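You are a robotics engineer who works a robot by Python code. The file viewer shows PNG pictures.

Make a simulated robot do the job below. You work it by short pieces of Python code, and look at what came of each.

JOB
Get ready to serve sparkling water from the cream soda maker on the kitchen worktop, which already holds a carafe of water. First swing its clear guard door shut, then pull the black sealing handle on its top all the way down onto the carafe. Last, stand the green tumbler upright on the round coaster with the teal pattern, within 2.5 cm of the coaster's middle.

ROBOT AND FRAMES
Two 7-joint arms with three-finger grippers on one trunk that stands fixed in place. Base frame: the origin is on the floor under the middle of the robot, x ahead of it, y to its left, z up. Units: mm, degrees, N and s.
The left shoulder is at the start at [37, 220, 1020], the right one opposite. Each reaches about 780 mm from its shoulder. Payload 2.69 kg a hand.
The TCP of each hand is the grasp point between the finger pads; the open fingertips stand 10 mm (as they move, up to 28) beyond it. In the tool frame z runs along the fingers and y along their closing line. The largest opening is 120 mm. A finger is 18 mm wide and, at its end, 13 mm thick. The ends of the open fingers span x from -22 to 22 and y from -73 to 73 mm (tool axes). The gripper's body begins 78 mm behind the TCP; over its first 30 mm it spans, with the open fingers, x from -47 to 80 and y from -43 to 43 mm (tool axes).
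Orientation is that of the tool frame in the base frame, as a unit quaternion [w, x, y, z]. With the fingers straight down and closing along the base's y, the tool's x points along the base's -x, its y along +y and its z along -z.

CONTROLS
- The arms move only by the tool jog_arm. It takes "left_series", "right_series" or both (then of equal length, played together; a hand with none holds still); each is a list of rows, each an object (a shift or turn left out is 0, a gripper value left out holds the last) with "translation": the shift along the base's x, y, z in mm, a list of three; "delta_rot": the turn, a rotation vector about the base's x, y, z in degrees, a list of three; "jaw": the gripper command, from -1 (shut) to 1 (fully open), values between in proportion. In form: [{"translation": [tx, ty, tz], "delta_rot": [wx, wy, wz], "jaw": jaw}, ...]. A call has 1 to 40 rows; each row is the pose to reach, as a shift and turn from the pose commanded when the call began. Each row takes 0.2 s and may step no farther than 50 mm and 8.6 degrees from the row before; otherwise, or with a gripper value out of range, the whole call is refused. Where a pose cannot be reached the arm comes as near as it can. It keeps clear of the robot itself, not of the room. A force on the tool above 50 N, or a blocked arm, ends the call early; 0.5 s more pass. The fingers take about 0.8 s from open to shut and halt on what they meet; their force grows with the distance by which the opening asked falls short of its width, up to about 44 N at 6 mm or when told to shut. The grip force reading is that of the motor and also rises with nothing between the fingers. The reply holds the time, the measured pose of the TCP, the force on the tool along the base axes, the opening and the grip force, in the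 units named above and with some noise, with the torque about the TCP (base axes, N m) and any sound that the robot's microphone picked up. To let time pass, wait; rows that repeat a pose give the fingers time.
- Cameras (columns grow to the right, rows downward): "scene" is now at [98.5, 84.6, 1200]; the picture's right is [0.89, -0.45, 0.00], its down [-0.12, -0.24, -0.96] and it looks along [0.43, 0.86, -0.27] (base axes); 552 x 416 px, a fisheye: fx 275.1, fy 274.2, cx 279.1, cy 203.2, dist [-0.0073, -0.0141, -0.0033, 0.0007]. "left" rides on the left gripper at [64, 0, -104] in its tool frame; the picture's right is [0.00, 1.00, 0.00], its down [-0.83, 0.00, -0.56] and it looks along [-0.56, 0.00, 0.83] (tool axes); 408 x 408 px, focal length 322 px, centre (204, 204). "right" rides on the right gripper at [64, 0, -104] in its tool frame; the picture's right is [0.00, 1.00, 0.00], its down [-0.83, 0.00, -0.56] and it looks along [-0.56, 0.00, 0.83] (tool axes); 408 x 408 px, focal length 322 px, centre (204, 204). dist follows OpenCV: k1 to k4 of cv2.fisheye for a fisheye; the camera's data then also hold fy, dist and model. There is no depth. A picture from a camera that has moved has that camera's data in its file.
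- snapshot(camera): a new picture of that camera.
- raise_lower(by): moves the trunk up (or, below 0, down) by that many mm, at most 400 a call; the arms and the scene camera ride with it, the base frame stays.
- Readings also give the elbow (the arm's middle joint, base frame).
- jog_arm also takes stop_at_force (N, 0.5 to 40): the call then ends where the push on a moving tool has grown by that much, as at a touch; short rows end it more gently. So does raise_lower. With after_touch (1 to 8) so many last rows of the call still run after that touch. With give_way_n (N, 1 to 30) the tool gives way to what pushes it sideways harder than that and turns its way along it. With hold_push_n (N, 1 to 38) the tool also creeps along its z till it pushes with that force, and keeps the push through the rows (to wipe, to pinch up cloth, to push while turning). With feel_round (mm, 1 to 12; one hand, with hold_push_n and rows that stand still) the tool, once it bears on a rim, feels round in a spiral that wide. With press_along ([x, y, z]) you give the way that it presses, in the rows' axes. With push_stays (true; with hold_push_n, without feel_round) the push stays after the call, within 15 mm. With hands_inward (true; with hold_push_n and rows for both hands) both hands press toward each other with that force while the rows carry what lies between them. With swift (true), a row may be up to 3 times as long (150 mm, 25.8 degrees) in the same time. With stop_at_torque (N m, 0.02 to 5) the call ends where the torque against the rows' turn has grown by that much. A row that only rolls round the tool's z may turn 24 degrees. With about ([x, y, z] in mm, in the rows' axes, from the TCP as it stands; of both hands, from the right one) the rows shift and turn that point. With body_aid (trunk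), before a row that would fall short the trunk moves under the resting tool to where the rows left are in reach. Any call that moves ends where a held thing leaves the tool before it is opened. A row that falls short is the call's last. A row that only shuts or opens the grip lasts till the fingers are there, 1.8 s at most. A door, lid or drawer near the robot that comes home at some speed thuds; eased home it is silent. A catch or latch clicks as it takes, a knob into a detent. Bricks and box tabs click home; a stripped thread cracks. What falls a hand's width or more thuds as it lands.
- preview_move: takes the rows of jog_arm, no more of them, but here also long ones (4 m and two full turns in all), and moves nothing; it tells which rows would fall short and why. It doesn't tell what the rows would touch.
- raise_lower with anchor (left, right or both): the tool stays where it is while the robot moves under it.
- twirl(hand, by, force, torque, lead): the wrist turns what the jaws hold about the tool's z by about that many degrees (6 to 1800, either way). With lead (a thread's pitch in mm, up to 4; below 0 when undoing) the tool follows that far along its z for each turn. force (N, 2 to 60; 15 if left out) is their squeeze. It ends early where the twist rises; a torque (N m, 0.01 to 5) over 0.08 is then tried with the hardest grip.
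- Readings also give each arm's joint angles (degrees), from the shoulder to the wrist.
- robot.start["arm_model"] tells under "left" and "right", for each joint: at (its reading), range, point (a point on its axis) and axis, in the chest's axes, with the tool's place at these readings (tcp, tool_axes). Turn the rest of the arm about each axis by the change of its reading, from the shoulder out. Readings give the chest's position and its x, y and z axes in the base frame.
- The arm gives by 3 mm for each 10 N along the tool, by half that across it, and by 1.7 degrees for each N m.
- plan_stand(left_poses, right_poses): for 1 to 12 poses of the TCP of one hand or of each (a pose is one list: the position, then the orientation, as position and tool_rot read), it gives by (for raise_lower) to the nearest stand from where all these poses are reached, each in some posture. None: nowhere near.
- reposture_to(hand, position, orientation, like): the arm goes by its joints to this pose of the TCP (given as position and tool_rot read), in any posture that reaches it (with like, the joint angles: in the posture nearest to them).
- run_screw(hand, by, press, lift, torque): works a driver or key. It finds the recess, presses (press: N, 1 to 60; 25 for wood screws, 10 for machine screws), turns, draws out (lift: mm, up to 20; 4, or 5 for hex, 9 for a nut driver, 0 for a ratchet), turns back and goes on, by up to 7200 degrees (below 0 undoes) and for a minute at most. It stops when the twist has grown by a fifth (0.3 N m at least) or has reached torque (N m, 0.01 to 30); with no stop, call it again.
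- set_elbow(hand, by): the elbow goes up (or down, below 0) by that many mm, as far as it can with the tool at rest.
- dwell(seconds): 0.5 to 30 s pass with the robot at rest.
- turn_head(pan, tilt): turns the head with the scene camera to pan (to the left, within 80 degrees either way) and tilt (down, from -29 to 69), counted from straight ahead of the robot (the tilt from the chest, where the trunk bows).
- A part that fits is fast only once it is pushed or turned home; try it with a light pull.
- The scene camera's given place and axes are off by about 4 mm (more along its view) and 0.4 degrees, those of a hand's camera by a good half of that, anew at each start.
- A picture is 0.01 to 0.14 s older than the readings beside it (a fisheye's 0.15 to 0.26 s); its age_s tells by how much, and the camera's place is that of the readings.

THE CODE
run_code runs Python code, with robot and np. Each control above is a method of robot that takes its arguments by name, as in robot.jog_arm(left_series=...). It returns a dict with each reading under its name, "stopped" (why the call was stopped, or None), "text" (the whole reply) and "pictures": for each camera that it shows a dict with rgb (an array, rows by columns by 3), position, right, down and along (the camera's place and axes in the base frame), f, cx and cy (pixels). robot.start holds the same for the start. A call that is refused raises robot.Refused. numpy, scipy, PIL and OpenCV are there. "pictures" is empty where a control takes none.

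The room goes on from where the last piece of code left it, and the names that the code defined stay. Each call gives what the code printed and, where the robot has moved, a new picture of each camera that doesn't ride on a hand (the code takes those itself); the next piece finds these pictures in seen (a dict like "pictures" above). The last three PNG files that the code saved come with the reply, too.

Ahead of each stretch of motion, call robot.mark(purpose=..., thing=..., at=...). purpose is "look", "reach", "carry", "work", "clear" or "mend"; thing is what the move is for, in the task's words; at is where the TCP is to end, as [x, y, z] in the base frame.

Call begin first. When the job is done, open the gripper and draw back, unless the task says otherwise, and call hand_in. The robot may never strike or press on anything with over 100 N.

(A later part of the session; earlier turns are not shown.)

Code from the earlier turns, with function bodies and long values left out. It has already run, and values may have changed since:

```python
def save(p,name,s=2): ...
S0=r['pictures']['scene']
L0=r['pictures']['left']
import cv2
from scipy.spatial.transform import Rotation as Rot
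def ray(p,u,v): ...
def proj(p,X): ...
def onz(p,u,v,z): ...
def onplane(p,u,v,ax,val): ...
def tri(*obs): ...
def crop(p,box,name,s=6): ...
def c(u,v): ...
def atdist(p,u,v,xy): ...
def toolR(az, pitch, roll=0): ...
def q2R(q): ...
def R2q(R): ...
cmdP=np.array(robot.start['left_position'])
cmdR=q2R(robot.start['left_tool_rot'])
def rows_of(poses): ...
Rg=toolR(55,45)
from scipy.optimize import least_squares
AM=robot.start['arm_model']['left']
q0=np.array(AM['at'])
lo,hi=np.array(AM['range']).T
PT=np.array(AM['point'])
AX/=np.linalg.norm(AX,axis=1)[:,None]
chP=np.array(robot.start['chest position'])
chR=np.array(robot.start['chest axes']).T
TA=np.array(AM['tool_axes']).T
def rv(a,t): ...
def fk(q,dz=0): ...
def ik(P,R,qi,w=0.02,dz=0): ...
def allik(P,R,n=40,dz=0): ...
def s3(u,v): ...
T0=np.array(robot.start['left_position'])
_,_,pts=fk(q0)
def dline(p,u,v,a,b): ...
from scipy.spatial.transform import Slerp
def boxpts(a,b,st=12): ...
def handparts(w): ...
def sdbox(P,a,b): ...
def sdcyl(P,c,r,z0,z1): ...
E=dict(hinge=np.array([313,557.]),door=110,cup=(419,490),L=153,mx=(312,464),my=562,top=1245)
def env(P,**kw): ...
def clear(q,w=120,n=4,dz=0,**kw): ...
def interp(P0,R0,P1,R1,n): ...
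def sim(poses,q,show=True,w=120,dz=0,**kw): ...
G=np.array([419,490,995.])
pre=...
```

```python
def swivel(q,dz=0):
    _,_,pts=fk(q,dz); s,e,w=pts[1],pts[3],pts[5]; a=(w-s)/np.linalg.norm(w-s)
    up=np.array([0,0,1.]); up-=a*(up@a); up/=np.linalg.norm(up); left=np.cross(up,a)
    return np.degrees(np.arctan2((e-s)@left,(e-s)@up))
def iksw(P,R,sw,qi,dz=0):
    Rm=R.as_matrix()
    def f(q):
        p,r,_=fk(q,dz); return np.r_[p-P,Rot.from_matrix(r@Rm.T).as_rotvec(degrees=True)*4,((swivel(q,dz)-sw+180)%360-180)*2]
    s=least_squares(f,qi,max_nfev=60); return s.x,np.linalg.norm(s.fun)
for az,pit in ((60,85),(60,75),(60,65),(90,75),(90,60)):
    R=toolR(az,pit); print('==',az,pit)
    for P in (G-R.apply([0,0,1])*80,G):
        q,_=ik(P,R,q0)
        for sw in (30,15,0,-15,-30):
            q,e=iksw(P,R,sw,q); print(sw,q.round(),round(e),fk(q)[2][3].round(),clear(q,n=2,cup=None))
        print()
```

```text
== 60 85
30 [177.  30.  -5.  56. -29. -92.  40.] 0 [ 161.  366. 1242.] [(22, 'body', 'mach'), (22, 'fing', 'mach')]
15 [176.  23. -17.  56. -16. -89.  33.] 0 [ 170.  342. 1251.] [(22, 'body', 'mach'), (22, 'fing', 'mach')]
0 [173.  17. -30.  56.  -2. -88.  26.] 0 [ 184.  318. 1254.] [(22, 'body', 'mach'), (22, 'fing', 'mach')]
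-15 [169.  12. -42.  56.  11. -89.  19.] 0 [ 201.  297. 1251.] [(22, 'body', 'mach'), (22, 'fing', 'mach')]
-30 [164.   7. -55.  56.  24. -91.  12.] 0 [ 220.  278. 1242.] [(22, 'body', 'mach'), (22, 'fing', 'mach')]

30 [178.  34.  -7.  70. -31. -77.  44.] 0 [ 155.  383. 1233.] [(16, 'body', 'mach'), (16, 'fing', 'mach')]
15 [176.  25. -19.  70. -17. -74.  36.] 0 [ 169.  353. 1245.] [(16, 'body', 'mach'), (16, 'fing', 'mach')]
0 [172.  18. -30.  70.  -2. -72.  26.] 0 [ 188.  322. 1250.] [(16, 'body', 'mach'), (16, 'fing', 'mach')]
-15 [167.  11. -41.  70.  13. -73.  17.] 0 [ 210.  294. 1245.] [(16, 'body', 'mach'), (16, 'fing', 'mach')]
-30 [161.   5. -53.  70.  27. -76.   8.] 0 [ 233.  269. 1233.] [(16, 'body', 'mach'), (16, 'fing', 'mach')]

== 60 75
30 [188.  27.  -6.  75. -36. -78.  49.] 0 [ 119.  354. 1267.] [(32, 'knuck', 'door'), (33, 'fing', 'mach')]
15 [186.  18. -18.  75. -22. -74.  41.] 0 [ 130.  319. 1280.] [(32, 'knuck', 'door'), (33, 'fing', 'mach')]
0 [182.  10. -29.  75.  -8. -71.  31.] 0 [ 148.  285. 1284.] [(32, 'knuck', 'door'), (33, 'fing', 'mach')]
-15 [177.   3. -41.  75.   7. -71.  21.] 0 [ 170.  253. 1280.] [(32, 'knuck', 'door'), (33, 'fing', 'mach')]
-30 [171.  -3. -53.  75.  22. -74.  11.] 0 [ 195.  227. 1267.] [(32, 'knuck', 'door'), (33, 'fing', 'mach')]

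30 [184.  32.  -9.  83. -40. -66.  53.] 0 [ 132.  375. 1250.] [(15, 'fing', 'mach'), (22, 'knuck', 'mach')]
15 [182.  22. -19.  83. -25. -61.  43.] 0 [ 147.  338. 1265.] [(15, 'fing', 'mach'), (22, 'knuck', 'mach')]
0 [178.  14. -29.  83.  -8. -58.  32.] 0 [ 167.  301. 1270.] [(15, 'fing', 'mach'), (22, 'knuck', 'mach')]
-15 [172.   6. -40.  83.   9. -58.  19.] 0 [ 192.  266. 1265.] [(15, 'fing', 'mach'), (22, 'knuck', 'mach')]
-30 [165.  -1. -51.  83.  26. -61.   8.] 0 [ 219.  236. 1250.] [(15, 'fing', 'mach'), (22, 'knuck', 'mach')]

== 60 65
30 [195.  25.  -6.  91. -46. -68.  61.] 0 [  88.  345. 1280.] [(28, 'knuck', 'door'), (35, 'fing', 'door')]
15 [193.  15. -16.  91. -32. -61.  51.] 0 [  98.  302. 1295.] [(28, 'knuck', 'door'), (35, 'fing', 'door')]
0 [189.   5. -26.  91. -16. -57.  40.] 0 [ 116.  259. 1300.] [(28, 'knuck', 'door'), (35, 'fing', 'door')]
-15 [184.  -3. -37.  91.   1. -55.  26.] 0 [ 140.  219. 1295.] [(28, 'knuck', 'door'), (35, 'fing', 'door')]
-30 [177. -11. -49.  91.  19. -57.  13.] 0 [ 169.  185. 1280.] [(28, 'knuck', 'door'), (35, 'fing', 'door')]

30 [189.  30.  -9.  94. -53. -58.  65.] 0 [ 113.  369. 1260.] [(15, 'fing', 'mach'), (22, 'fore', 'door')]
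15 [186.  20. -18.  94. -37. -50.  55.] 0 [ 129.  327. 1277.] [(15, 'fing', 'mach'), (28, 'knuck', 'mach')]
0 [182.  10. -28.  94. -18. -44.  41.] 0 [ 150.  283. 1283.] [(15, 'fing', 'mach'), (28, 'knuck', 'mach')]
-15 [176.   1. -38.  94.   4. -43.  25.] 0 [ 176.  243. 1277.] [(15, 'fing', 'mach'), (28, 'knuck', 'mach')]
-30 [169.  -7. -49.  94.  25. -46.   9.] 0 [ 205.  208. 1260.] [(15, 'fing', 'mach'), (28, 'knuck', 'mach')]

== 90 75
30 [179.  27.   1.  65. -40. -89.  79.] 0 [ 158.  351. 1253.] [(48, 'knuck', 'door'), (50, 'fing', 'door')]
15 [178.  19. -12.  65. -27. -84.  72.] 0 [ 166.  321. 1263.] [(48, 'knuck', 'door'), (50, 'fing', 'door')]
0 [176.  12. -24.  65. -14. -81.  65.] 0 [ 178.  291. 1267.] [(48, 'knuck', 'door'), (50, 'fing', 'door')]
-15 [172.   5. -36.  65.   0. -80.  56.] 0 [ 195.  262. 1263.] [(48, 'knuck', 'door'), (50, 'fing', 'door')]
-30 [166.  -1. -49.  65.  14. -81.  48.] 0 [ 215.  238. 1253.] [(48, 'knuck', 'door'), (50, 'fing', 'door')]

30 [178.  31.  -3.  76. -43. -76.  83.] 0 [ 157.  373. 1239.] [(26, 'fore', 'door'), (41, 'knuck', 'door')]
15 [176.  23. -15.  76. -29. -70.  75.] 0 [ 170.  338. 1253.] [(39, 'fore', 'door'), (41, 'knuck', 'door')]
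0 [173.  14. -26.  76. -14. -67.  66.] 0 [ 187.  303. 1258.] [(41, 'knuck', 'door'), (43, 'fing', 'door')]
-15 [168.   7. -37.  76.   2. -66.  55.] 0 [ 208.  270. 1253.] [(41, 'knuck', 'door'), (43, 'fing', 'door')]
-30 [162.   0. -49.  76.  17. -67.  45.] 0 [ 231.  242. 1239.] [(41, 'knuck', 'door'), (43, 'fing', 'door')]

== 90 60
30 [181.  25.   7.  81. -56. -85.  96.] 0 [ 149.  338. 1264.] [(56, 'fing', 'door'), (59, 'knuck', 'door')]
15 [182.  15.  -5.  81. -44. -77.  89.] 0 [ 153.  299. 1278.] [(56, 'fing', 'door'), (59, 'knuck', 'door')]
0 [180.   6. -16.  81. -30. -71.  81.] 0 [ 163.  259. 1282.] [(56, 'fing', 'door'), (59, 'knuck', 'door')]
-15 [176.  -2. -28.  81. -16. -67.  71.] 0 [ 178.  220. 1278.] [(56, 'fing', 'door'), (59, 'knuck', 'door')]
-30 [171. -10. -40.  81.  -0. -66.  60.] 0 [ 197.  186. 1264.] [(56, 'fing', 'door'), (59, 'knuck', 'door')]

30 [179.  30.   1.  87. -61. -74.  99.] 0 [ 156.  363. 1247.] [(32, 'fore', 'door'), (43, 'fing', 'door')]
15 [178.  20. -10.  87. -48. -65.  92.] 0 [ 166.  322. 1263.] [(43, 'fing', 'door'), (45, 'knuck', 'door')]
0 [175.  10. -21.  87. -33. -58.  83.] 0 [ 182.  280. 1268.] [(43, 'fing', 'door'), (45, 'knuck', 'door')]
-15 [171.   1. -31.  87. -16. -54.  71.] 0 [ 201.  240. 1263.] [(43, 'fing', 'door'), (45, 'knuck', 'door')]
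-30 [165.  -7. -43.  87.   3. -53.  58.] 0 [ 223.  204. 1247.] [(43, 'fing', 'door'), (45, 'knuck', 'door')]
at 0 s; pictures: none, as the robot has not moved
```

```python
G=np.array([419,490,1003.])
for az,pit in ((60,88),(60,80),(90,80),(90,70),(120,75)):
    R=toolR(az,pit,0 if az<100 else 40); print('==',az,pit)
    for P in (G-R.apply([0,0,1])*55,G):
        q,_=ik(P,R,q0,dz=50)
        for sw in (65,55,45,30,15,0,-15):
            q,e=iksw(P,R,sw,q,50); print(sw,q.round(),round(e),fk(q,50)[2][3].round(),[x for x in clear(q,n=30,cup=None,dz=50) if x[1]=='fore'][:1])
        print()
print(swivel(q0))
```

```text
== 60 88
65 [171.  51.  27.  65. -58. -96.  55.] 0 [ 152.  438. 1228.] [(47, 'fore', 'door')]
55 [174.  46.  16.  65. -50. -92.  52.] 0 [ 152.  424. 1245.] [(47, 'fore', 'mach')]
45 [176.  41.   7.  65. -42. -88.  48.] 0 [ 154.  409. 1260.] [(47, 'fore', 'mach')]
30 [176.  34.  -6.  65. -29. -83.  41.] 0 [ 163.  383. 1279.] [(47, 'fore', 'mach')]
15 [174.  26. -18.  65. -15. -80.  34.] 0 [ 176.  355. 1290.] [(47, 'fore', 'mach')]
0 [170.  19. -30.  65.  -1. -79.  25.] 0 [ 193.  328. 1294.] [(47, 'fore', 'mach')]
-15 [166.  13. -41.  65.  13. -80.  17.] 0 [ 213.  302. 1290.] [(47, 'fore', 'mach')]

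65 [170.  56.  25.  72. -61. -89.  59.] 0 [ 147.  453. 1208.] [(14, 'fore', 'door')]
55 [173.  50.  14.  72. -53. -84.  55.] 0 [ 149.  439. 1229.] [(24, 'fore', 'door')]
45 [175.  45.   5.  72. -44. -79.  51.] 0 [ 153.  423. 1247.] [(33, 'fore', 'door')]
30 [174.  36.  -7.  72. -31. -74.  44.] 0 [ 164.  395. 1268.] [(39, 'fore', 'mach')]
15 [172.  28. -18.  72. -16. -70.  35.] 0 [ 180.  364. 1282.] [(39, 'fore', 'mach')]
0 [168.  20. -29.  72.  -1. -69.  25.] 0 [ 200.  333. 1286.] [(39, 'fore', 'mach')]
-15 [163.  13. -40.  72.  14. -70.  16.] 0 [ 222.  304. 1282.] [(39, 'fore', 'mach')]

== 60 80
65 [180.  52.  22.  78. -64. -90.  63.] 0 [ 127.  443. 1237.] [(54, 'fore', 'door')]
55 [182.  46.  12.  78. -56. -84.  60.] 0 [ 126.  426. 1258.] [(64, 'fore', 'door')]
45 [184.  40.   4.  78. -48. -79.  56.] 0 [ 128.  407. 1276.] [(73, 'fore', 'door')]
30 [183.  31.  -8.  78. -35. -73.  49.] 0 [ 136.  374. 1298.] [(77, 'fore', 'mach')]
15 [181.  23. -19.  78. -20. -68.  39.] 0 [ 151.  339. 1312.] [(77, 'fore', 'mach')]
0 [177.  14. -30.  78.  -5. -66.  29.] 0 [ 170.  305. 1317.] [(77, 'fore', 'mach')]
-15 [171.   7. -41.  78.  11. -67.  18.] 0 [ 194.  272. 1312.] [(77, 'fore', 'mach')]

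65 [176.  56.  21.  83. -68. -84.  66.] 0 [ 130.  457. 1215.] [(16, 'fore', 'door')]
55 [179.  50.  11.  83. -60. -78.  63.] 0 [ 131.  440. 1238.] [(27, 'fore', 'door')]
45 [180.  44.   2.  83. -52. -72.  59.] 0 [ 135.  421. 1259.] [(36, 'fore', 'door')]
30 [180.  35.  -9.  83. -38. -65.  51.] 0 [ 146.  388. 1284.] [(48, 'fore', 'door')]
15 [177.  25. -19.  83. -23. -60.  41.] 0 [ 163.  352. 1299.] [(58, 'fore', 'door')]
0 [173.  17. -29.  83.  -5. -57.  29.] 0 [ 185.  316. 1304.] [(65, 'fore', 'door')]
-15 [167.   9. -40.  83.  12. -58.  17.] 0 [ 210.  282. 1299.] [(65, 'fore', 'mach')]

== 90 80
65 [172.  50.  29.  72. -66. -96.  92.] 0 [ 152.  435. 1232.] [(47, 'fore', 'door')]
55 [175.  45.  19.  72. -58. -91.  90.] 0 [ 151.  420. 1252.] [(59, 'fore', 'door')]
45 [177.  40.   9.  72. -50. -86.  86.] 0 [ 152.  402. 1269.] [(69, 'fore', 'door')]
30 [178.  31.  -4.  72. -37. -79.  79.] 0 [ 158.  372. 1289.] [(81, 'fore', 'door')]
15 [176.  23. -15.  72. -24. -75.  71.] 0 [ 171.  340. 1302.] [(83, 'fore', 'mach')]
0 [173.  15. -27.  72.  -9. -72.  62.] 0 [ 187.  307. 1306.] [(83, 'fore', 'mach')]
-15 [168.   8. -38.  72.   6. -72.  53.] 0 [ 207.  276. 1302.] [(83, 'fore', 'mach')]

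65 [170.  55.  27.  78. -69. -90.  95.] 0 [ 149.  451. 1211.] [(13, 'fore', 'door')]
55 [173.  49.  16.  78. -62. -84.  92.] 0 [ 150.  435. 1233.] [(25, 'fore', 'door')]
45 [175.  43.   7.  78. -53. -78.  89.] 0 [ 153.  417. 1253.] [(36, 'fore', 'door')]
30 [175.  34.  -5.  78. -40. -71.  82.] 0 [ 163.  386. 1276.] [(50, 'fore', 'door')]
15 [173.  25. -16.  78. -25. -66.  73.] 0 [ 178.  352. 1291.] [(60, 'fore', 'door')]
0 [170.  17. -27.  78. -10. -63.  63.] 0 [ 197.  317. 1296.] [(69, 'fore', 'door')]
-15 [165.   9. -38.  78.   7. -63.  52.] 0 [ 219.  284. 1291.] [(70, 'fore', 'mach')]

== 90 70
65 [172.  50.  32.  81. -75. -97. 101.] 0 [ 153.  433. 1234.] [(43, 'fore', 'door')]
55 [176.  45.  22.  81. -68. -90.  99.] 0 [ 150.  416. 1256.] [(56, 'fore', 'door')]
45 [178.  39.  12.  81. -61. -84.  96.] 0 [ 149.  396. 1275.] [(69, 'fore', 'door')]
30 [179.  29.  -0.  81. -48. -76.  90.] 0 [ 153.  362. 1299.] [(85, 'fore', 'door')]
15 [178.  20. -11.  81. -35. -69.  82.] 0 [ 164.  324. 1313.] [(98, 'fore', 'door')]
0 [176.  11. -22.  81. -20. -65.  73.] 0 [ 179.  285. 1318.] [(109, 'fore', 'door')]
-15 [171.   3. -34.  81.  -4. -63.  62.] 0 [ 199.  248. 1313.] [(117, 'fore', 'door')]

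65 [169.  55.  29.  85. -79. -91. 103.] 0 [ 151.  449. 1212.] [(9, 'fore', 'door')]
55 [173.  49.  19.  85. -72. -84. 101.] 0 [ 151.  432. 1237.] [(23, 'fore', 'door')]
45 [176.  42.   9.  85. -64. -78.  99.] 0 [ 153.  412. 1258.] [(35, 'fore', 'door')]
30 [176.  33.  -3.  85. -52. -69.  93.] 0 [ 162.  378. 1283.] [(51, 'fore', 'door')]
15 [175.  23. -13.  85. -38. -61.  85.] 0 [ 175.  339. 1299.] [(64, 'fore', 'door')]
0 [172.  14. -24.  85. -22. -56.  74.] 0 [ 194.  299. 1305.] [(77, 'fore', 'door')]
-15 [167.   5. -34.  85.  -4. -54.  61.] 0 [ 215.  261. 1299.] [(86, 'fore', 'door')]

== 120 75
65 [ 161.   47.   39.   63.  -70. -105.   81.] 0 [ 189.  419. 1222.] [(32, 'fore', 'door')]
55 [ 165.   42.   27.   63.  -62. -100.   78.] 0 [ 187.  406. 1239.] [(45, 'fore', 'door')]
45 [167.  38.  17.  63. -54. -95.  76.] 0 [ 187.  391. 1254.] [(57, 'fore', 'door')]
30 [169.  30.   3.  63. -42. -89.  70.] 0 [ 192.  365. 1272.] [(73, 'fore', 'door')]
15 [169.  23. -10.  63. -29. -84.  63.] 0 [ 201.  337. 1283.] [(87, 'fore', 'door')]
0 [166.  16. -22.  63. -15. -81.  56.] 0 [ 213.  308. 1287.] [(96, 'fore', 'mach')]
-15 [163.   9. -34.  63.  -1. -80.  48.] 0 [ 229.  280. 1283.] [(96, 'fore', 'mach')]

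65 [160.  52.  36.  71. -72. -98.  84.] 0 [ 178.  439. 1204.] [(6, 'fore', 'door')]
55 [165.  47.  24.  71. -65. -92.  82.] 0 [ 178.  426. 1224.] [(19, 'fore', 'door')]
45 [167.  42.  14.  71. -57. -87.  79.] 0 [ 180.  409. 1242.] [(31, 'fore', 'door')]
30 [169.  34.   1.  71. -44. -80.  73.] 0 [ 188.  380. 1263.] [(47, 'fore', 'door')]
15 [168.  25. -11.  71. -30. -75.  66.] 0 [ 201.  349. 1276.] [(61, 'fore', 'door')]
0 [165.  17. -23.  71. -16. -71.  57.] 0 [ 217.  316. 1281.] [(74, 'fore', 'door')]
-15 [161.  10. -34.  71.  -1. -70.  47.] 0 [ 235.  285. 1276.] [(81, 'fore', 'mach')]

76.38662616023336
at 0 s; pictures: none, as the robot has not moved
```

```python
from scipy.optimize import brentq
SH=PT[1]; WR=PT[5]; LT=np.linalg.norm(np.array(AM['tcp'])-WR)
q4s=np.linspace(-5,150,311)
W4=np.array([PT[3]+rv(AX[3],np.radians(a-q0[3]))@(WR-PT[3])-SH for a in q4s]); D4=np.linalg.norm(W4,axis=1)
i0=D4.argmax(); print(q4s[i0],D4[i0],LT)
def sub1(a,p,q):
    p=p-a*(a@p); q=q-a*(a@q); return np.arctan2(a@np.cross(p,q),p@q)
def dec3(R,a1,a2,a3):
    p=a3; q=R@a3; d=a1@a2
    al=(d*(a2@p)-a1@q)/(d*d-1); be=(d*(a1@q)-a2@p)/(d*d-1); cr=np.cross(a1,a2)
    g=np.sqrt(max(0,(1-al*al-be*be-2*al*be*d)/(cr@cr))); out=[]
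    for s in (1,-1):
        z=al*a1+be*a2+s*g*cr; t2=sub1(a2,p,z); t1=sub1(a1,z,q)
        R3=(rv(a1,t1)@rv(a2,t2)).T@R; t3=sub1(a3,a2,R3@a2); out.append(np.degrees([t1,t2,t3]))
    return out
def wrap(q): return (q-(lo+hi)/2+180)%360-180+(lo+hi)/2
def cik(P,R,sw,dz=0):
    Rm=R.as_matrix(); s=chR@SH+chP+[0,0,dz]; w=np.array(P)-LT*Rm[:,2]-s; D=np.linalg.norm(w)
    if D>D4[i0] or D<D4[-1]: return []
    q4=np.interp(-D,-D4[i0:],q4s[i0:]); R4=rv(AX[3],np.radians(q4-q0[3])); w0=PT[3]+R4@(WR-PT[3])-SH
    a0=w0/np.linalg.norm(w0); e0=PT[3]-SH; e0=e0-a0*(a0@e0); e0/=np.linalg.norm(e0)
    a=w/D; up=np.array([0,0,1.])-a*a[2]; up/=np.linalg.norm(up); left=np.cross(up,a); e=up*np.cos(np.radians(sw))+left*np.sin(np.radians(sw))
    R3=chR.T@np.c_[a,e,np.cross(a,e)]@np.c_[a0,e0,np.cross(a0,e0)].T
    Rw=(R3@R4).T@chR.T@Rm@TA.T
    return [wrap(q0+np.r_[A,q4-q0[3],B]) for A in dec3(R3,*AX[:3]) for B in dec3(Rw,*AX[4:])]
def marg(q): return np.minimum(q-lo,hi-q).min()
print(cik(cmdP,cmdR,76.4))
def fam(P,R,sw,dz=0):
    s=[q for q in cik(P,R,sw,dz) if q[5]<0 and -90<q[1]<90]
    return s[0] if s else None
def doorpt(a,r,off,z):
    a=np.radians(a); u=np.array([np.cos(a),-np.sin(a)]); n=np.array([-np.sin(a),-np.cos(a)]); return np.r_[E['hinge']+r*u+off*n,z]
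sws=np.arange(-90,181,10)
for dz in (0,50):
  print('dz',dz,' swivel -90..180')
  for az in (60,90,120,150):
    for pit in (20,40,60,75,90):
        s=''
        for a in (110,55,0):
            P=doorpt(a,130,20,1150)
            for sw in sws:
                q=fam(P,toolR(az,pit),sw,dz)
                m=-99 if q is None else np.minimum(q-lo,hi-q)[:6].min()
                s+= '.' if m<0 else str(min(9,int(m/2)))
            s+=' | '
        print('%4d %3d'%(az,pit),s)
```

```text
11.5 562.8835281767485 220.4169004409598
[array([ 169.6,   39.1,   72.2,   84.5,  -45.8, -115.1,   48.2]), array([ 169.6,   39.1,   72.2,   84.5,  134.2,  115.1, -131.8]), array([ -10.4,  140.9, -107.8,   84.5,  -45.8, -115.1,   48.2]), array([ -10.4,  140.9, -107.8,   84.5,  134.2,  115.1, -131.8])]
dz 0  swivel -90..180
  60  20 ............................ | ............................ | ...................420...... | 
  60  40 ............................ | ............................ | 32222..............41....... | 
  60  60 ............................ | ............................ | 9986420...........120....... | 
  60  75 2321........................ | 25430....................... | ............................ | 
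  60  90 ..020....................... | ....11...................... | ............................ | 
  90  20 ............................ | ............................ | ...0231........10........... | 
  90  40 ............................ | ............................ | 55556320.......120.......... | 
  90  60 ............................ | 0.00........................ | 7899866543333343210......... | 
  90  75 3211........................ | 24541....................... | ............................ | 
  90  90 ..020....................... | ....11...................... | ............................ | 
 120  20 ............................ | ....02210................... | ............................ | 
 120  40 ............................ | 0001220..................... | ............................ | 
 120  60 ............................ | 3445310..................... | ............................ | 
 120  75 2321........................ | .02331...................... | ............................ | 
 120  90 ..020....................... | ....11...................... | ............................ | 
 150  20 ...0220..................... | ............................ | ............................ | 
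 150  40 111220...................... | ............................ | ............................ | 
 150  60 33330....................... | ............................ | ............................ | 
 150  75 .1330....................... | ............................ | ............................ | 
 150  90 ..020....................... | ....11...................... | ............................ | 
dz 50  swivel -90..180
  60  20 ............................ | ............................ | .....0............2520...... | 
  60  40 ............................ | ............................ | 111120.............41....... | 
  60  60 ............................ | ............................ | 9888530...........130....... | 
  60  75 310......................... | 32221....................... | 46897653211000012421........ | 
  60  90 .1441....................... | .02441...................... | ............................ | 
  90  20 ............................ | ............................ | ....1321......02............ | 
  90  40 ............................ | ............................ | 33345420.......130.......... | 
  90  60 ............................ | ....0....................... | 99997643100..002320......... | 
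  90  75 20.......................... | 33332....................... | ............................ | 
  90  90 .1441....................... | .02441...................... | ............................ | 
 120  20 ............................ | .....132111................. | 9999999876421............... | 
 120  40 ............................ | ....131..................... | ............................ | 
 120  60 ............................ | 212241...................... | ............................ | 
 120  75 2100........................ | 255531...................... | ............................ | 
 120  90 .1441....................... | .02441...................... | ............................ | 
 150  20 ....1320.................... | ............................ | ............................ | 
 150  40 ...021...................... | ............................ | ............................ | 
 150  60 21111....................... | ..012222110................. | ............................ | 
 150  75 33331....................... | .0234310.................... | ............................ | 
 150  90 .1441....................... | .02441...................... | ............................ |
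at 0 s; pictures: none, as the robot has not moved
```

```python
def fam(P,R,sw,dz=0):
    s=[q for q in cik(P,R,sw,dz) if q[5]<0 and q[0]>60 and marg6(q)>=0]
    return s[0] if s else None
def marg6(q): return np.minimum(q-lo,hi-q)[:6].min()
sws=np.arange(-120,161,10)
dz=50
print('swivel -120..160')
for az in (-30,0,30,60,90,120):
    for pit in (0,20,40,60,75):
        s=''
        for z in (970,1050,1110):
            P=doorpt(110,145,20,z)
            for sw in sws:
                q=fam(P,toolR(az,pit),sw,dz)
                s+= '.' if q is None else str(min(9,int(marg6(q)/2)))
            s+=' | '
        print('%4d %3d'%(az,pit),s)
```

```text
swivel -120..160
 -30   0 ................765421....... | ................21111100..... | ....................01122330. | 
 -30  20 ........12.......22221100.... | ....................0123444.. | .....................1356892. | 
 -30  40 .......450.......0123455552.. | .......02...........2468996.. | ........1...........13689983. | 
 -30  60 .....3884.........24788885... | ......451..........2456873... | ......040..........0.....2... | 
 -30  75 ...167773..........569962.... | ....26640..............10.... | .....252..................... | 
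   0   0 ...............000........... | ............................. | ............................. | 
   0  20 ............................. | ............................. | ........0...............1111. | 
   0  40 ............................. | ......111.............111111. | .......31.............245555. | 
   0  60 ....22222..........2222222... | ....05540...........223564... | .....243..................... | 
   0  75 ...454442..........455552.... | ...15432................0.... | ....2432..................... | 
  30   0 ............................. | ............................. | ............................. | 
  30  20 ............................. | ............................. | ............................. | 
  30  40 ............................. | ............................. | ............................. | 
  30  60 ............................. | ..031..................12.... | ...21........................ | 
  30  75 ..3311110..........12443..... | ..1310....................... | ...2210...................... | 
  60   0 ............................. | ............................. | ............................. | 
  60  20 ............................. | ............................. | ............................. | 
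  60  40 ............................. | ............................. | ............................. | 
  60  60 ............................. | 20........................... | 01........................... | 
  60  75 .31..................13...... | .120......................... | ..31......................... | 
  90   0 ..........00000.............. | ............................. | ............................. | 
  90  20 ............................. | ............................. | ............................. | 
  90  40 ............................. | ............................. | ............................. | 
  90  60 ............................. | ............................. | 0............................ | 
  90  75 11........................... | .30.......................... | .21.......................... | 
 120   0 .........048962.............. | ..........4322............... | ............................. | 
 120  20 .........04332331............ | ............................. | ............................. | 
 120  40 .........0................... | ............................. | ............................. | 
 120  60 ............................. | 0............................ | 1............................ | 
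 120  75 21......1.................... | 030.......................... | .220......................... |
at 0 s; pictures: none, as the robot has not moved
```

```python
def line(P,R,dz):
    s=''
    for sw in sws:
        q=fam(P,R,sw,dz); s+= '.' if q is None else str(min(9,int(marg6(q)/2)))
    return s
print('swivel -120..160')
for dz in (0,50):
  for daz in (0,-25):
    print('dz',dz,'daz',daz,'pitch 40,55,70')
    for a in (110,90,70,50,30,15,0):
        print('%4d'%a,' | '.join(line(doorpt(a,130,40,1060),toolR(90-a+daz,pit),dz) for pit in (40,55,70)))
  for n,P,az,pit in (('cup',G,130,75),('cup',G,130,65),('cupup',G+[0,0,50],130,70),('park',(480,380,1003),130,75),('park',(480,380,1003),90,75),('park',(480,380,1003),42,70),('coaster',(555,548,1010),42,70)):
    print(n,az,pit,line(np.array(P),toolR(az,pit),dz))
```

```text
swivel -120..160
dz 0 daz 0 pitch 40,55,70
 110 ........1............1368995. | .......30...........1211241.. | .....143.....................
  90 ......151............234566.. | .....243.................40.. | ....2322.....................
  70 ...1....................3.... | ...1......................... | ...20..0.....................
  50 0......................0..... | 00........................... | .020...0.....................
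  30 .....................1....... | 20...................0....... | 034222230............0.......
  15 ........0...........1........ | 421000121...........10....... | 1476556631..........11.......
   0 32100013420.......22......... | 875545565310......132........ | 24699998653210..002320.......
dz 0 daz -25 pitch 40,55,70
 110 ..................0247889630. | ........1..........2211121... | ......230....................
  90 ........1...........2567999.. | ......040..........0....151.. | .....153.....................
  70 ......340..........1112488... | .....333.................4... | ....2322.....................
  50 ...20...................8.... | ..0200.0................4.... | ...32222...............1.....
  30 31.....................60.... | 0410...0...............3..... | .04433330.............10.....
  15 20....................51..... | 64210012..............40..... | 036665652............12......
   0 31.....11............41...... | 8643333520...........42...... | 24799997520.........141......
cup 130 75 .13689998653211112430........
cup 130 65 03578999986543334420.........
cupup 130 70 ..13567887543333320..........
park 130 75 ..135667997766677531.........
park 90 75 0211112354321111246630.......
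park 42 70 10.....120.........3763......
coaster 42 70 .............................
dz 50 daz 0 pitch 40,55,70
 110 .......02............1357992. | ......251...........1478962.. | ....04840..........110132....
  90 ......222...........0222222.. | .....4440..........1223576... | ...04322................1....
  70 ...0.................0000.... | ..00...................04.... | ..110..0.....................
  50 ............................. | 2......................1..... | .21....0.....................
  30 .....................2....... | 1....................20...... | 142111131............21......
  15 ........0..........02........ | 310...0120..........31....... | 36544456420.........230......
   0 21....0244210...01330........ | 754333456421.....01430....... | 36999999753210...01452.......
dz 50 daz -25 pitch 40,55,70
 110 ........0.........135799974.. | .......22..........3677962... | .....1551..........100130....
  90 .......12..........13589994.. | ......351.........03445896... | ....04640...............2....
  70 .....0551..........2555555... | ....14330.............159.... | ...03222.....................
  50 ...10..0.............0442.... | ..110..0..................... | ..121112...............3.....
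  30 20........................... | 220....0...............40.... | .24322231.............41.....
  15 1.......0.............62..... | 5310..011.............52..... | 1565445631...........240.....
   0 20.....030..........152...... | 6432223441..........0630..... | 36987888631.........2630.....
cup 130 75 0368899998643221234530.......
cup 130 65 25877789997654445652.........
cupup 130 70 .2469999975432223331.........
park 130 75 .14334567987766788641........
park 90 75 210..01346432222357852.......
park 42 70 0......0220.......159851.....
coaster 42 70 999999999999999999999999995..
at 0 s; pictures: none, as the robot has not moved
```

```python
dz=50
for a0,a1 in ((-30,55),(-30,40),(-45,45)):
    print('az',a0,a1,'pitch 15,30,45')
    for a in (110,90,70,50,30,15,0):
        az=a0+(a1-a0)*(1-a/110)**1.5
        print('%4d %4d'%(a,az),' | '.join(line(doorpt(a,125,30,1135),toolR(az,pit),dz) for pit in (15,30,45)))
for az,pit,sw in ((120,72,25),(110,72,25),(130,70,25)):
    R=toolR(az,pit); pre=G-R.apply([0,0,1])*75
    qp=fam(pre,R,sw,dz); qg=fam(G,R,sw,dz); print(az,pit,pre,qp,qg)
    if qp is not None:
        for t in np.linspace(0,1,6):
            q=q0+(qp-q0)*t; print(fk(q,dz)[0],clear(q,dz=dz))
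        sim(interp(pre,R,G,R,3),qp,dz=dz)
```

```text
az -30 55 pitch 15,30,45
 110  -30 ....................02457893. | ....................03589996. | ........0...........23223541.
  90  -23 ....................13578970. | ....................24789990. | .......00..........01000266..
  70  -11 ........1..........02577773.. | .......21..........04457993.. | ......23.................9...
  50    4 ......341..........3444444... | .....333..............1493... | ....2322.....................
  30   22 1321...0.............144..... | .2310........................ | .1431001................6....
  15   38 30........................... | 520....................9..... | 55310001...............62....
   0   55 0.....................52..... | 31.....0..............631.... | 753211230.............52.....
az -30 40 pitch 15,30,45
 110  -30 ....................02457893. | ....................03589996. | ........0...........23223541.
  90  -24 ....................13579970. | ....................25789990. | .......00..........01000266..
  70  -14 ........0..........13588883.. | .......11..........14457993.. | ......140................9...
  50   -1 ......042.........13666666... | .....0550..........0002596... | ....0443.....................
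  30   13 ...233331..........125666.... | ..033222...............29.... | ..044333................8....
  15   26 453100011.............67..... | 25421111..................... | 03643223................7....
   0   40 520....01.................... | 753100010..............9..... | 686433340..............841...
az -45 45 pitch 15,30,45
 110  -45 ..................2457999980. | ..................1357999962. | ...................23211241..
  90  -38 ..................135799995.. | ...................35779997.. | ........1..........20...174..
  70  -25 ..................135899992.. | ........2..........35568992.. | .......20................9...
  50   -8 .......13.........14799996... | ......251..........1113698... | .....1640....................
  30   10 ...034441..........236777.... | ...243330..............39.... | ...35433................3....
  15   27 442100010.............67..... | 36421001..................... | 04643223................7....
   0   45 31......0.................... | 6310...0...............81.... | 775322230..............62....
120 72 [ 430.6  469.9 1074.3] [167.5  26.    1.7  59.5 -39.7 -91.8 108.8] [167.6  30.2  -2.1  71.6 -42.4 -79.3 112.8]
[ 339.7  219.7 1188. ] [(102, 'upper', 'door'), (109, 'fore', 'door'), (132, 'fing', 'door'), (140, 'knuck', 'door')]
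[ 376.   242.1 1152. ] [(99, 'upper', 'door'), (106, 'fore', 'door'), (128, 'fing', 'door'), (128, 'knuck', 'door')]
[ 405.7  279.9 1117.5] [(97, 'upper', 'door'), (102, 'fore', 'door'), (120, 'body', 'wall'), (120, 'knuck', 'door')]
[ 425.9  332.6 1089.4] [(96, 'fore', 'door'), (96, 'knuck', 'wall'), (96, 'upper', 'door'), (103, 'fing', 'wall')]
[ 434.5  397.5 1073.2] [(73, 'fing', 'cup'), (86, 'knuck', 'wall'), (90, 'fing', 'door'), (90, 'fore', 'door')]
[ 430.6  469.9 1074.3] [(48, 'fing', 'cup'), (51, 'fing', 'mach'), (53, 'body', 'mach'), (65, 'knuck', 'mach')]
[ 426.7  476.6 1050.6] [168.  28.   1.  64. -41. -88. 110.] 0.0 [ 199.  354. 1275.] [(29, 'fing', 'cup'), (44, 'fing', 'mach'), (46, 'body', 'mach')]
[ 422.9  483.3 1026.8] [168.  29.  -0.  68. -42. -83. 112.] 0.0 [ 196.  362. 1271.] [(21, 'fing', 'cup'), (36, 'fing', 'mach'), (39, 'body', 'mach')]
[ 419.  490. 1003.] [168.  31.  -1.  72. -43. -80. 113.] 0.0 [ 196.  369. 1266.] [(21, 'fing', 'cup'), (27, 'knuck', 'cup'), (28, 'fing', 'mach')]
110 72 [ 426.9  468.2 1074.3] None None
130 70 [ 435.5  470.3 1073.5] [161.6  25.7   4.6  51.  -40.7 -98.1 116.4] [163.7  30.2   0.1  66.4 -42.5 -84.6 121.3]
[ 339.7  219.7 1188. ] [(102, 'upper', 'door'), (109, 'fore', 'door'), (132, 'fing', 'door'), (140, 'knuck', 'door')]
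[ 378.2  245.3 1151.8] [(95, 'upper', 'door'), (101, 'fore', 'door'), (127, 'fing', 'door'), (127, 'knuck', 'door')]
[ 408.7  285.4 1116.5] [(90, 'upper', 'door'), (94, 'fore', 'door'), (114, 'body', 'wall'), (119, 'fing', 'door')]
[ 429.   338.7 1087.7] [(85, 'upper', 'door'), (87, 'fore', 'door'), (90, 'knuck', 'wall'), (95, 'fore', 'wall')]
[ 437.7  402.2 1071.5] [(63, 'fing', 'cup'), (80, 'fore', 'door'), (81, 'knuck', 'wall'), (82, 'upper', 'door')]
[ 435.5  470.3 1073.5] [(41, 'fing', 'mach'), (47, 'fing', 'cup'), (51, 'body', 'mach'), (55, 'knuck', 'mach')]
[ 430.   476.9 1050. ] [163.  28.   4.  57. -42. -93. 119.] 0.0 [ 217.  353. 1260.] [(29, 'fing', 'cup'), (32, 'fing', 'mach'), (44, 'body', 'mach')]
[ 424.5  483.4 1026.5] [164.  29.   3.  62. -43. -89. 120.] 0.0 [ 212.  361. 1258.] [(21, 'fing', 'cup'), (24, 'fing', 'mach'), (38, 'body', 'mach')]
[ 419.  490. 1003.] [164.  31.   1.  66. -44. -85. 122.] 0.0 [ 209.  369. 1255.] [(16, 'fing', 'mach'), (21, 'fing', 'cup'), (27, 'knuck', 'cup')]
at 0 s; pictures: none, as the robot has not moved
```

```python
robot.mark(purpose='reach',thing='green tumbler',at=[419,490,1003])
r=robot.raise_lower(by=50); print(r['text'])
S1=robot.snapshot(camera='scene')['pictures']['scene']; print(S1['position'],S1['along'])
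crop(S1,(220,50,400,340),'c.png',5)
```

```text
clock: 1.3
left_position: [341.4, 219.9, 1186.7]
left_tool_rot: [-0.003, 0.001, 1.0, 0.0]
left_wrist_force: [0.3, 1.2, -1.5]
left_torque: [-0.02, 0.03, 0.01]
left_grip_width: 120.0
left_gripper_force: 0.1
left_joint angles: [169.3, 25.6, 40.0, 76.7, -31.8, -102.9, 28.4]
left_elbow: [110.8, 326.8, 1324.6]
right_position: [346.2, -220.2, 1187.0]
right_tool_rot: [-0.004, 0.0, 1.0, 0.002]
right_wrist_force: [0.2, 0.4, 1.1]
right_torque: [0.01, 0.01, -0.01]
right_grip_width: 120.0
right_gripper_force: 0.1
right_joint angles: [169.1, 24.2, 38.3, 75.1, -30.6, -102.6, 26.8]
right_elbow: [108.1, -324.4, 1323.2]
trunk travel left (down, up): [-436.0, 2.0]
chest position: [-15.8, 0.4, 1077.2]
chest axes: [[0.9911, 0.0, -0.1328], [0.0, 1.0, 0.0], [0.1328, 0.0, 0.9911]]
head pan, tilt: [63.4, 15.9]
[  47.    84.5 1255.8] [ 0.4  0.9 -0.3]
at 1 s; pictures: scene, c.png
```

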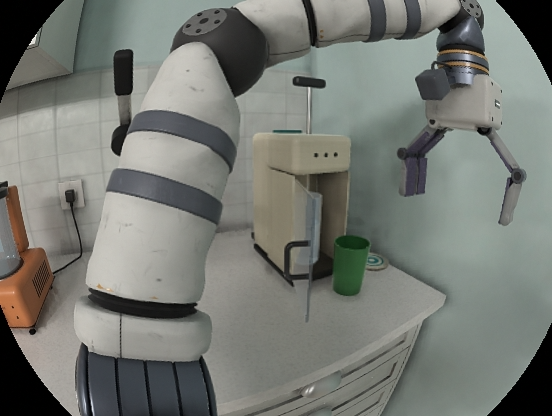

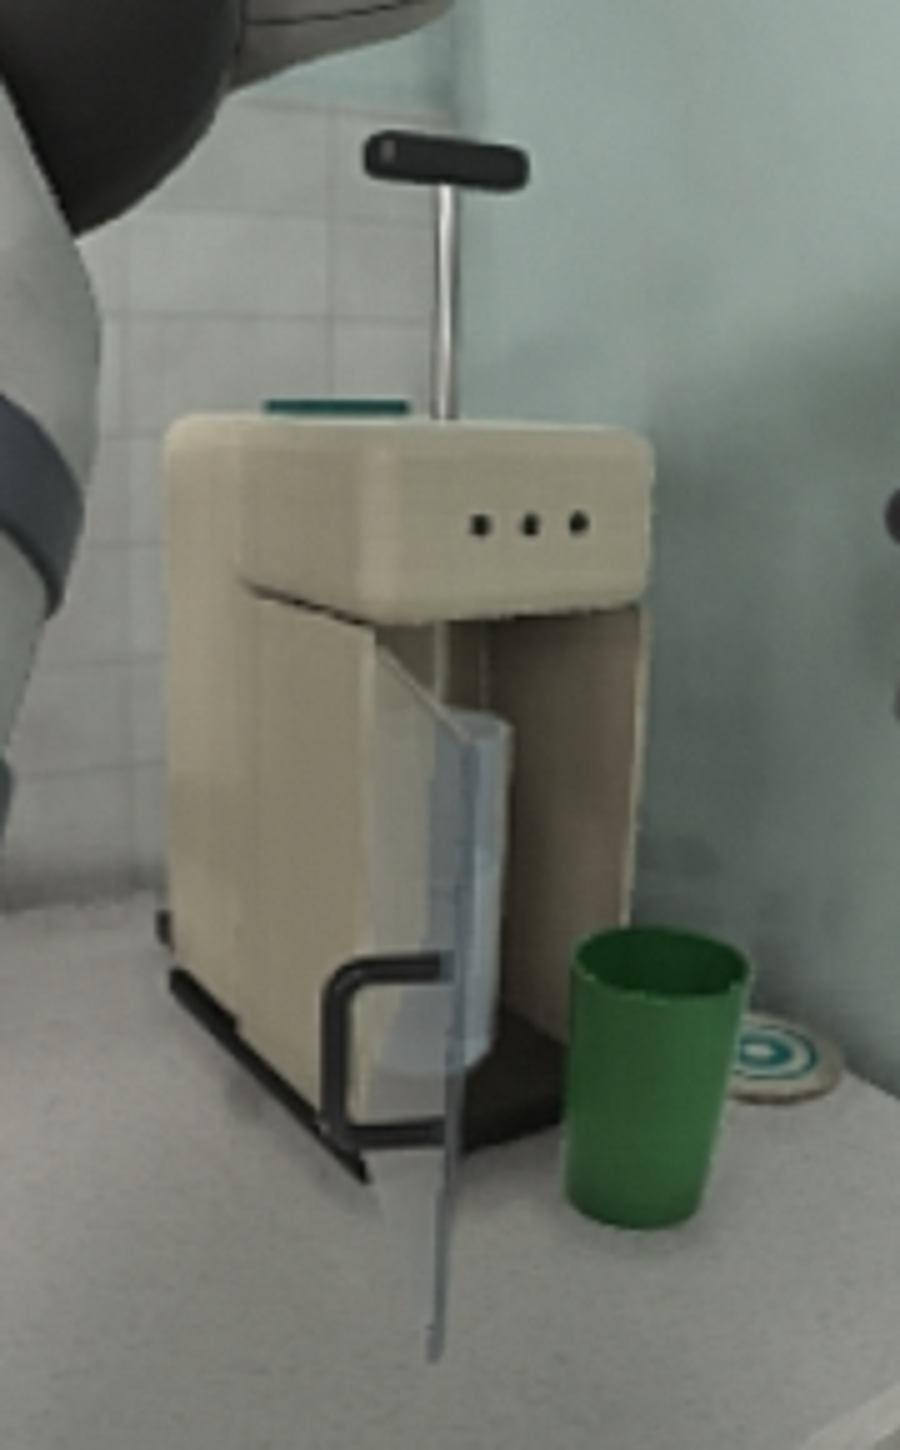

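```python
def upd(r):
    global chP,chR,qn,cmdP,cmdR,last
    last=r; chP=np.array(r['chest position']); chR=np.array(r['chest axes']).T; qn=np.array(r['left_joint angles'])
    cmdP=np.array(r['left_position']); cmdR=q2R(r['left_tool_rot'])
upd(r); print(fk(qn)[0],cmdP,swivel(qn))
def c1(u,v): return (220+u/5-.5,50+v/5-.5)
for n,(a,b) in dict(led1=((428,334),(481,525)),led2=((497,335),(531,524)),led3=((562,337),(579,522)),doortop=((350,540),(472,742)),doorbot=((347,1412),(434,1360)),hingetop=((288,462),(374,636)),
   cuprim=((677,901),(661,963)),coaster=((835,1050),(760,1051)),hcornerT=((203,868),(343,978)),hcornerB=((205,1085),(342,1130)),baseFL=((303,1200),(366,1182)),sideR=((668,460),(644,604))).items():
    print(n,tri((S0,*c(*a)),(S1,*c1(*b))))
print('corner',tri((S0,*s3(1322,848)),(S1,445,295.5),(L0,534/2,519/2)))
for n,uv in dict(rodbase=(444,420),rodtop=(446,185),bar=(446,161),bartop=(446,137)).items(): print(n,onplane(S1,*c1(*uv),0,389))
for n,uv in dict(barL=(363,155),barR=(529,170),btnL=(265,402),btnR=(410,403)).items(): print(n,onplane(S1,*c1(*uv),1,635 if n[1]=='a' else 760))
print(onz(S1,*c1(760,1051),906),onz(S1,*c1(661,963),1023),onz(S1,*c1(366,1182),901))
```

```text
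[ 341.7  220.7 1186.4] [ 341.4  219.9 1186.7] 46.32425185717278
led1 (array([ 334.7,  509.4, 1204.8]), [1.1, 1.1])
led2 (array([ 357.9,  509.2, 1204.6]), [0.9, 0.9])
led3 (array([ 382.1,  510.4, 1204.6]), [1.0, 1.0])
doortop (array([ 244.9,  378.9, 1162.1]), [1.2, 1.2])
doorbot (array([242.6, 377.6, 953.8]), [0.8, 0.8])
hingetop (array([ 285.6,  501.5, 1168.2]), [0.1, 0.1])
cuprim (array([ 385.5,  447.7, 1041.3]), [0.4, 0.4])
coaster (array([517.8, 508.4, 939.3]), [0.6, 0.6])
hcornerT (array([ 220.8,  403.6, 1088.9]), [0.4, 0.4])
hcornerB (array([ 218.1,  399. , 1039.7]), [1.1, 1.1])
baseFL (array([294.9, 516.6, 929.9]), [0.6, 0.6])
sideR (array([ 454. ,  551.1, 1162.1]), [0.3, 0.3])
corner (array([596.2, 314.4, 903.4]), [1.4, 1.9, 3.0])
rodbase [ 389.   619.3 1241.9]
rodtop [ 389.   618.4 1351.5]
bar [ 389.   618.3 1363. ]
bartop [ 389.   618.2 1374.5]
barL [ 355.3  635.  1364.9]
barR [ 447.6  635.  1367.1]
btnL [ 365.1  760.  1248.6]
btnR [ 455.9  760.  1248. ]
[568.5 553.5 906. ] [ 415.   478.9 1023. ] [317.6 555.5 901. ]
at 1 s; pictures: none, as the robot has not moved
```

```python
import time
time.sleep(0.6)
r=robot.snapshot(camera='scene'); S2=r['pictures']['scene']; print(r['text'])
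with np.printoptions(precision=4):
    for S in (S0,S1,seen['scene'],S2): print(S['position'],S['right'],S['along'],S.get('age_s'))
L1=robot.snapshot(camera='left')['pictures']['left']
def match(A,B,u,v,h=8,s=6,u2=None,v2=None):
    a=cv2.cvtColor(A['rgb'],cv2.COLOR_RGB2GRAY);b=cv2.cvtColor(B['rgb'],cv2.COLOR_RGB2GRAY)
    p0=np.float32([[[u,v]]]); p1=np.float32([[[u if u2 is None else u2,v if v2 is None else v2]]])
    p,st,e=cv2.calcOpticalFlowPyrLK(a,b,p0,p1,winSize=(2*h+1,2*h+1),maxLevel=0,flags=cv2.OPTFLOW_USE_INITIAL_FLOW); return p[0,0]
for uv in ((326,154),(372,260),(70,196),(309,82)): print(uv,match(S1,S2,*uv))
save(S2,'s2.png',3); save(L1,'l1.png',2)
```

```text
taken
[  98.5   84.6 1200. ] [ 0.8944 -0.4472  0.    ] [ 0.4302  0.8604 -0.2731] 0.233
[  47.    84.5 1255.8] [ 0.8943 -0.4474 -0.0009] [ 0.4301  0.8603 -0.2737] 0.232
[  47.    84.5 1255.8] [ 0.8943 -0.4474 -0.0009] [ 0.4301  0.8603 -0.2737] 0.232
[  47.    84.5 1255.8] [ 0.8943 -0.4474 -0.0009] [ 0.4301  0.8603 -0.2737] 0.232
(326, 154) [326. 154.]
(372, 260) [372. 260.]
(70, 196) [ 70. 196.]
(309, 82) [309.  82.]
at 1 s; pictures: s2.png, l1.png
```

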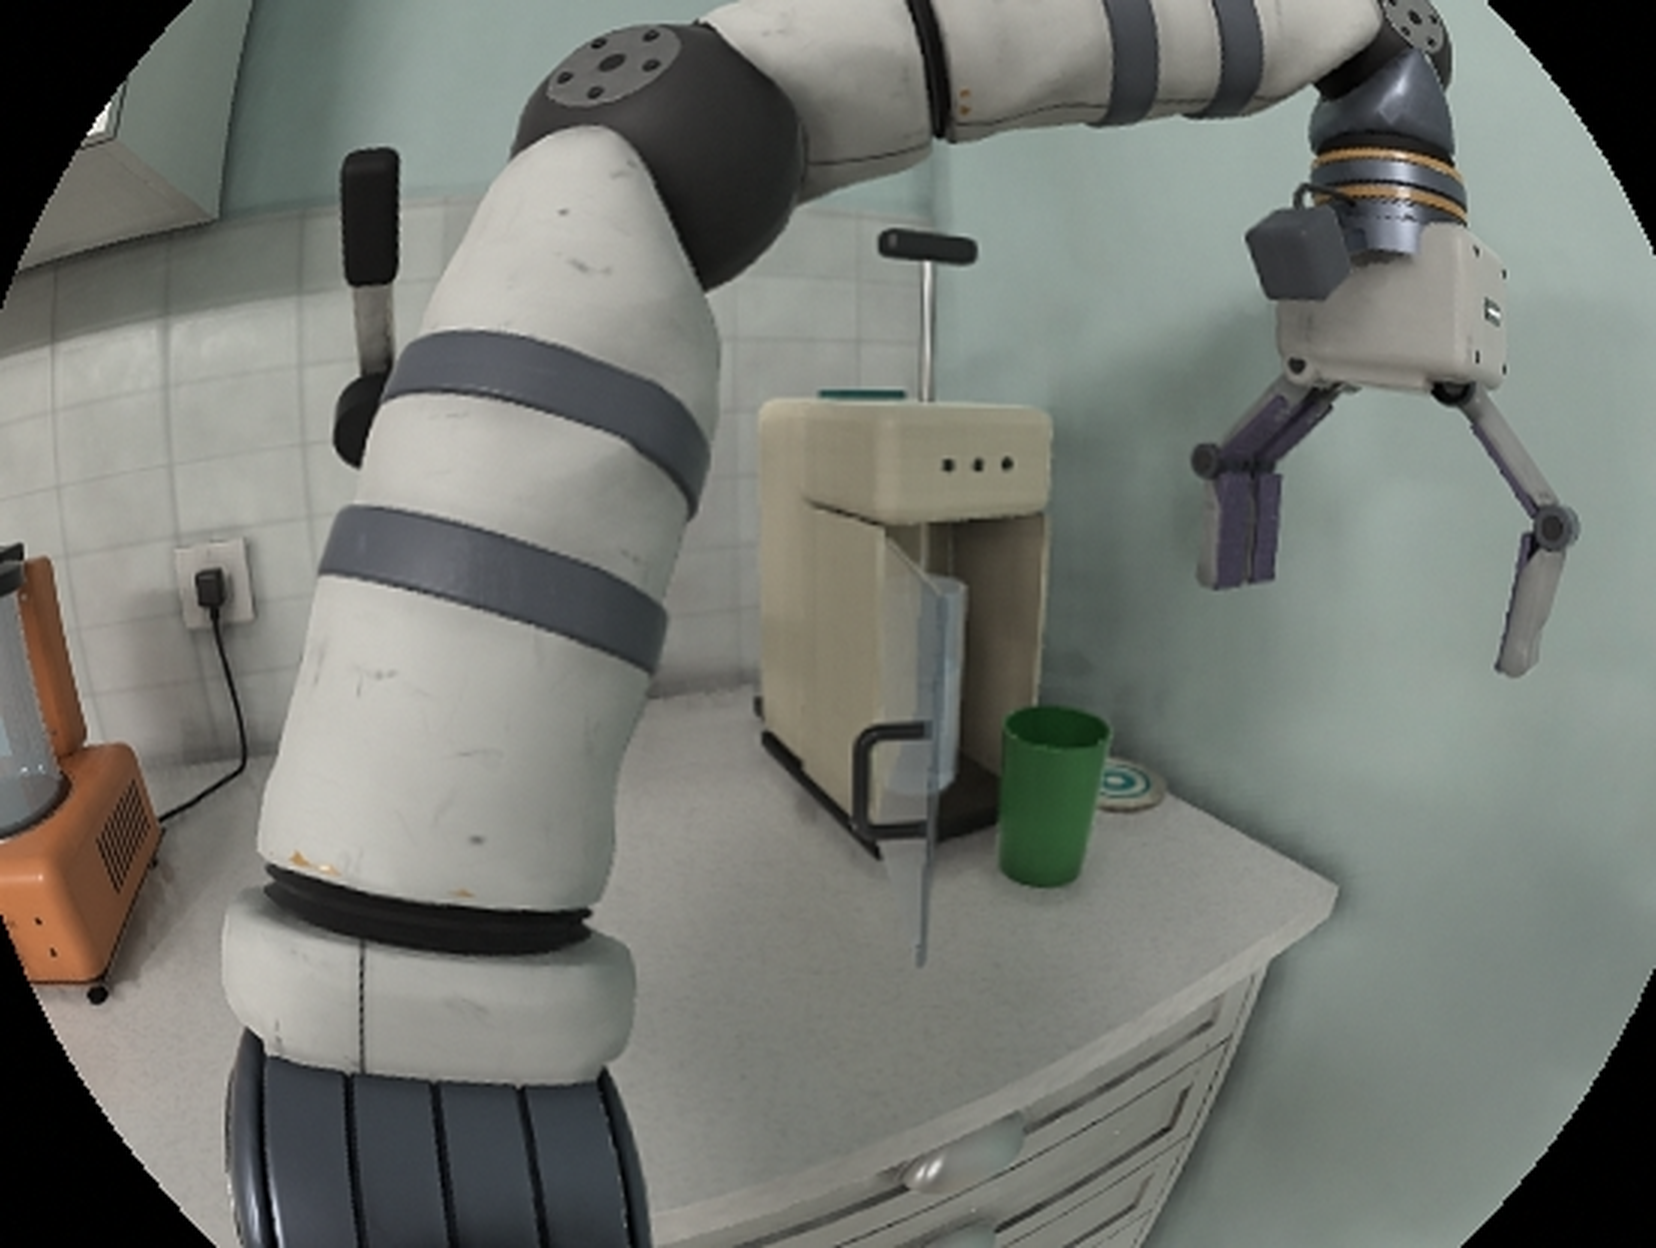

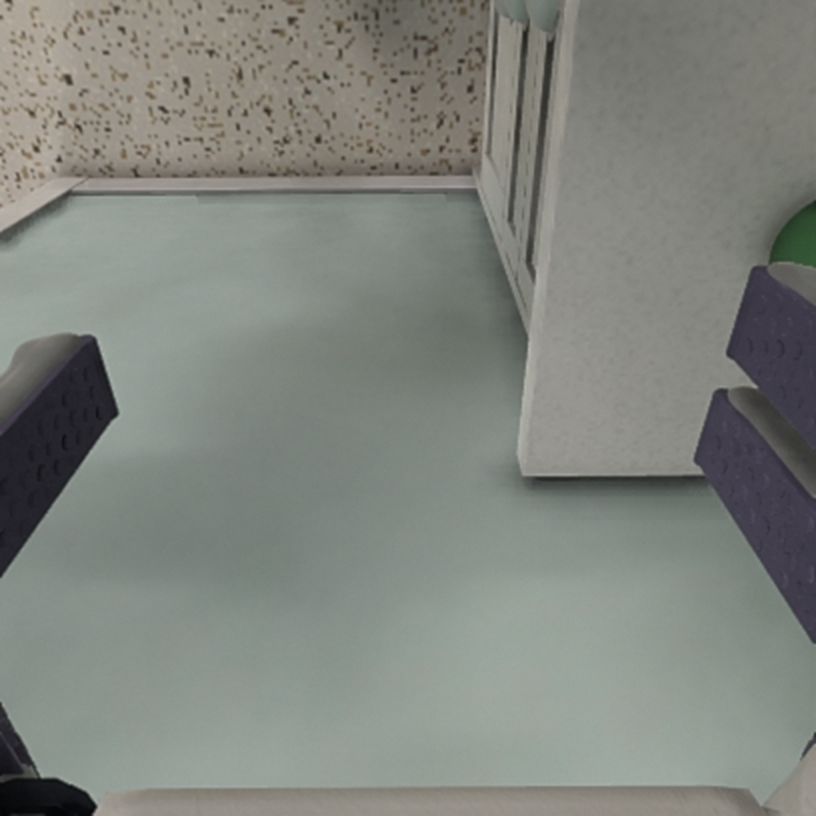

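```python
r=robot.dwell(seconds=0.5); upd(r)
S2=robot.snapshot(camera='scene')['pictures']['scene']
with np.printoptions(precision=4):
    for S in (S1,S2): print(S['position'],S['right'],S['along'],S.get('age_s'))
for uv in ((326,154),(372,260),(70,196),(309,82)): print(uv,match(S1,S2,*uv))
print('cup foot',onz(L1,384.5,131,901),onz(L1,407,100,901),onz(L1,392,110,901))
print('corner',onz(L1,262,237,901),onz(L0,266.5,259,901),onz(S0,*s3(1322,848),901),onz(S1,*s3(1338,888),901))
print('corner tri',tri((S0,*s3(1322,848)),(S1,*s3(1338,888))),tri((L1,262,237),(L0,266.5,259)))
print('plug',tri((S0,*s3(155,537)),(S1,*s3(211,587))))
print('knuckle',proj(S0,T0+[-10,-71,44.4])*3,proj(S1,cmdP+[-10,-71,44.4])*3)
print('presshandle',tri((S0,*s3(283,66)),(S1,*s3(371,149))),tri((S0,*s3(283,198)),(S1,*s3(371,285))))
```

```text
[  47.    84.5 1255.8] [ 0.8943 -0.4474 -0.0009] [ 0.4301  0.8603 -0.2737] 0.232
[  45.4   84.6 1256. ] [ 0.8944 -0.4472  0.0001] [ 0.4303  0.8604 -0.2731] 0.207
(326, 154) [324.4 152.7]
(372, 260) [370.9 259.5]
(70, 196) [ 68.9 195.9]
(309, 82) [307.4  80.8]
cup foot [426.7 449.5 901. ] [388.  464.8 901. ] [400.  450.6 901. ]
corner [598.3 310.6 901. ] [600.1 312.3 901. ] [600.1 317.8 901. ] [598.  315.3 901. ]
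corner tri (array([567.8, 302.7, 920.4]), [0.1, 0.1]) (array([585.1, 307.5, 917. ]), [0.6, 0.6])
plug (array([-208. ,  853.5, 1114.8]), [1.4, 1.4])
knuckle [1516.7  508.6] [1552.4  524.2]
presshandle (array([   3.2,  495.9, 1385. ]), [1.4, 1.4]) (array([   2.7,  537.8, 1321.7]), [0.8, 0.8])
at 2 s; pictures: scene
```

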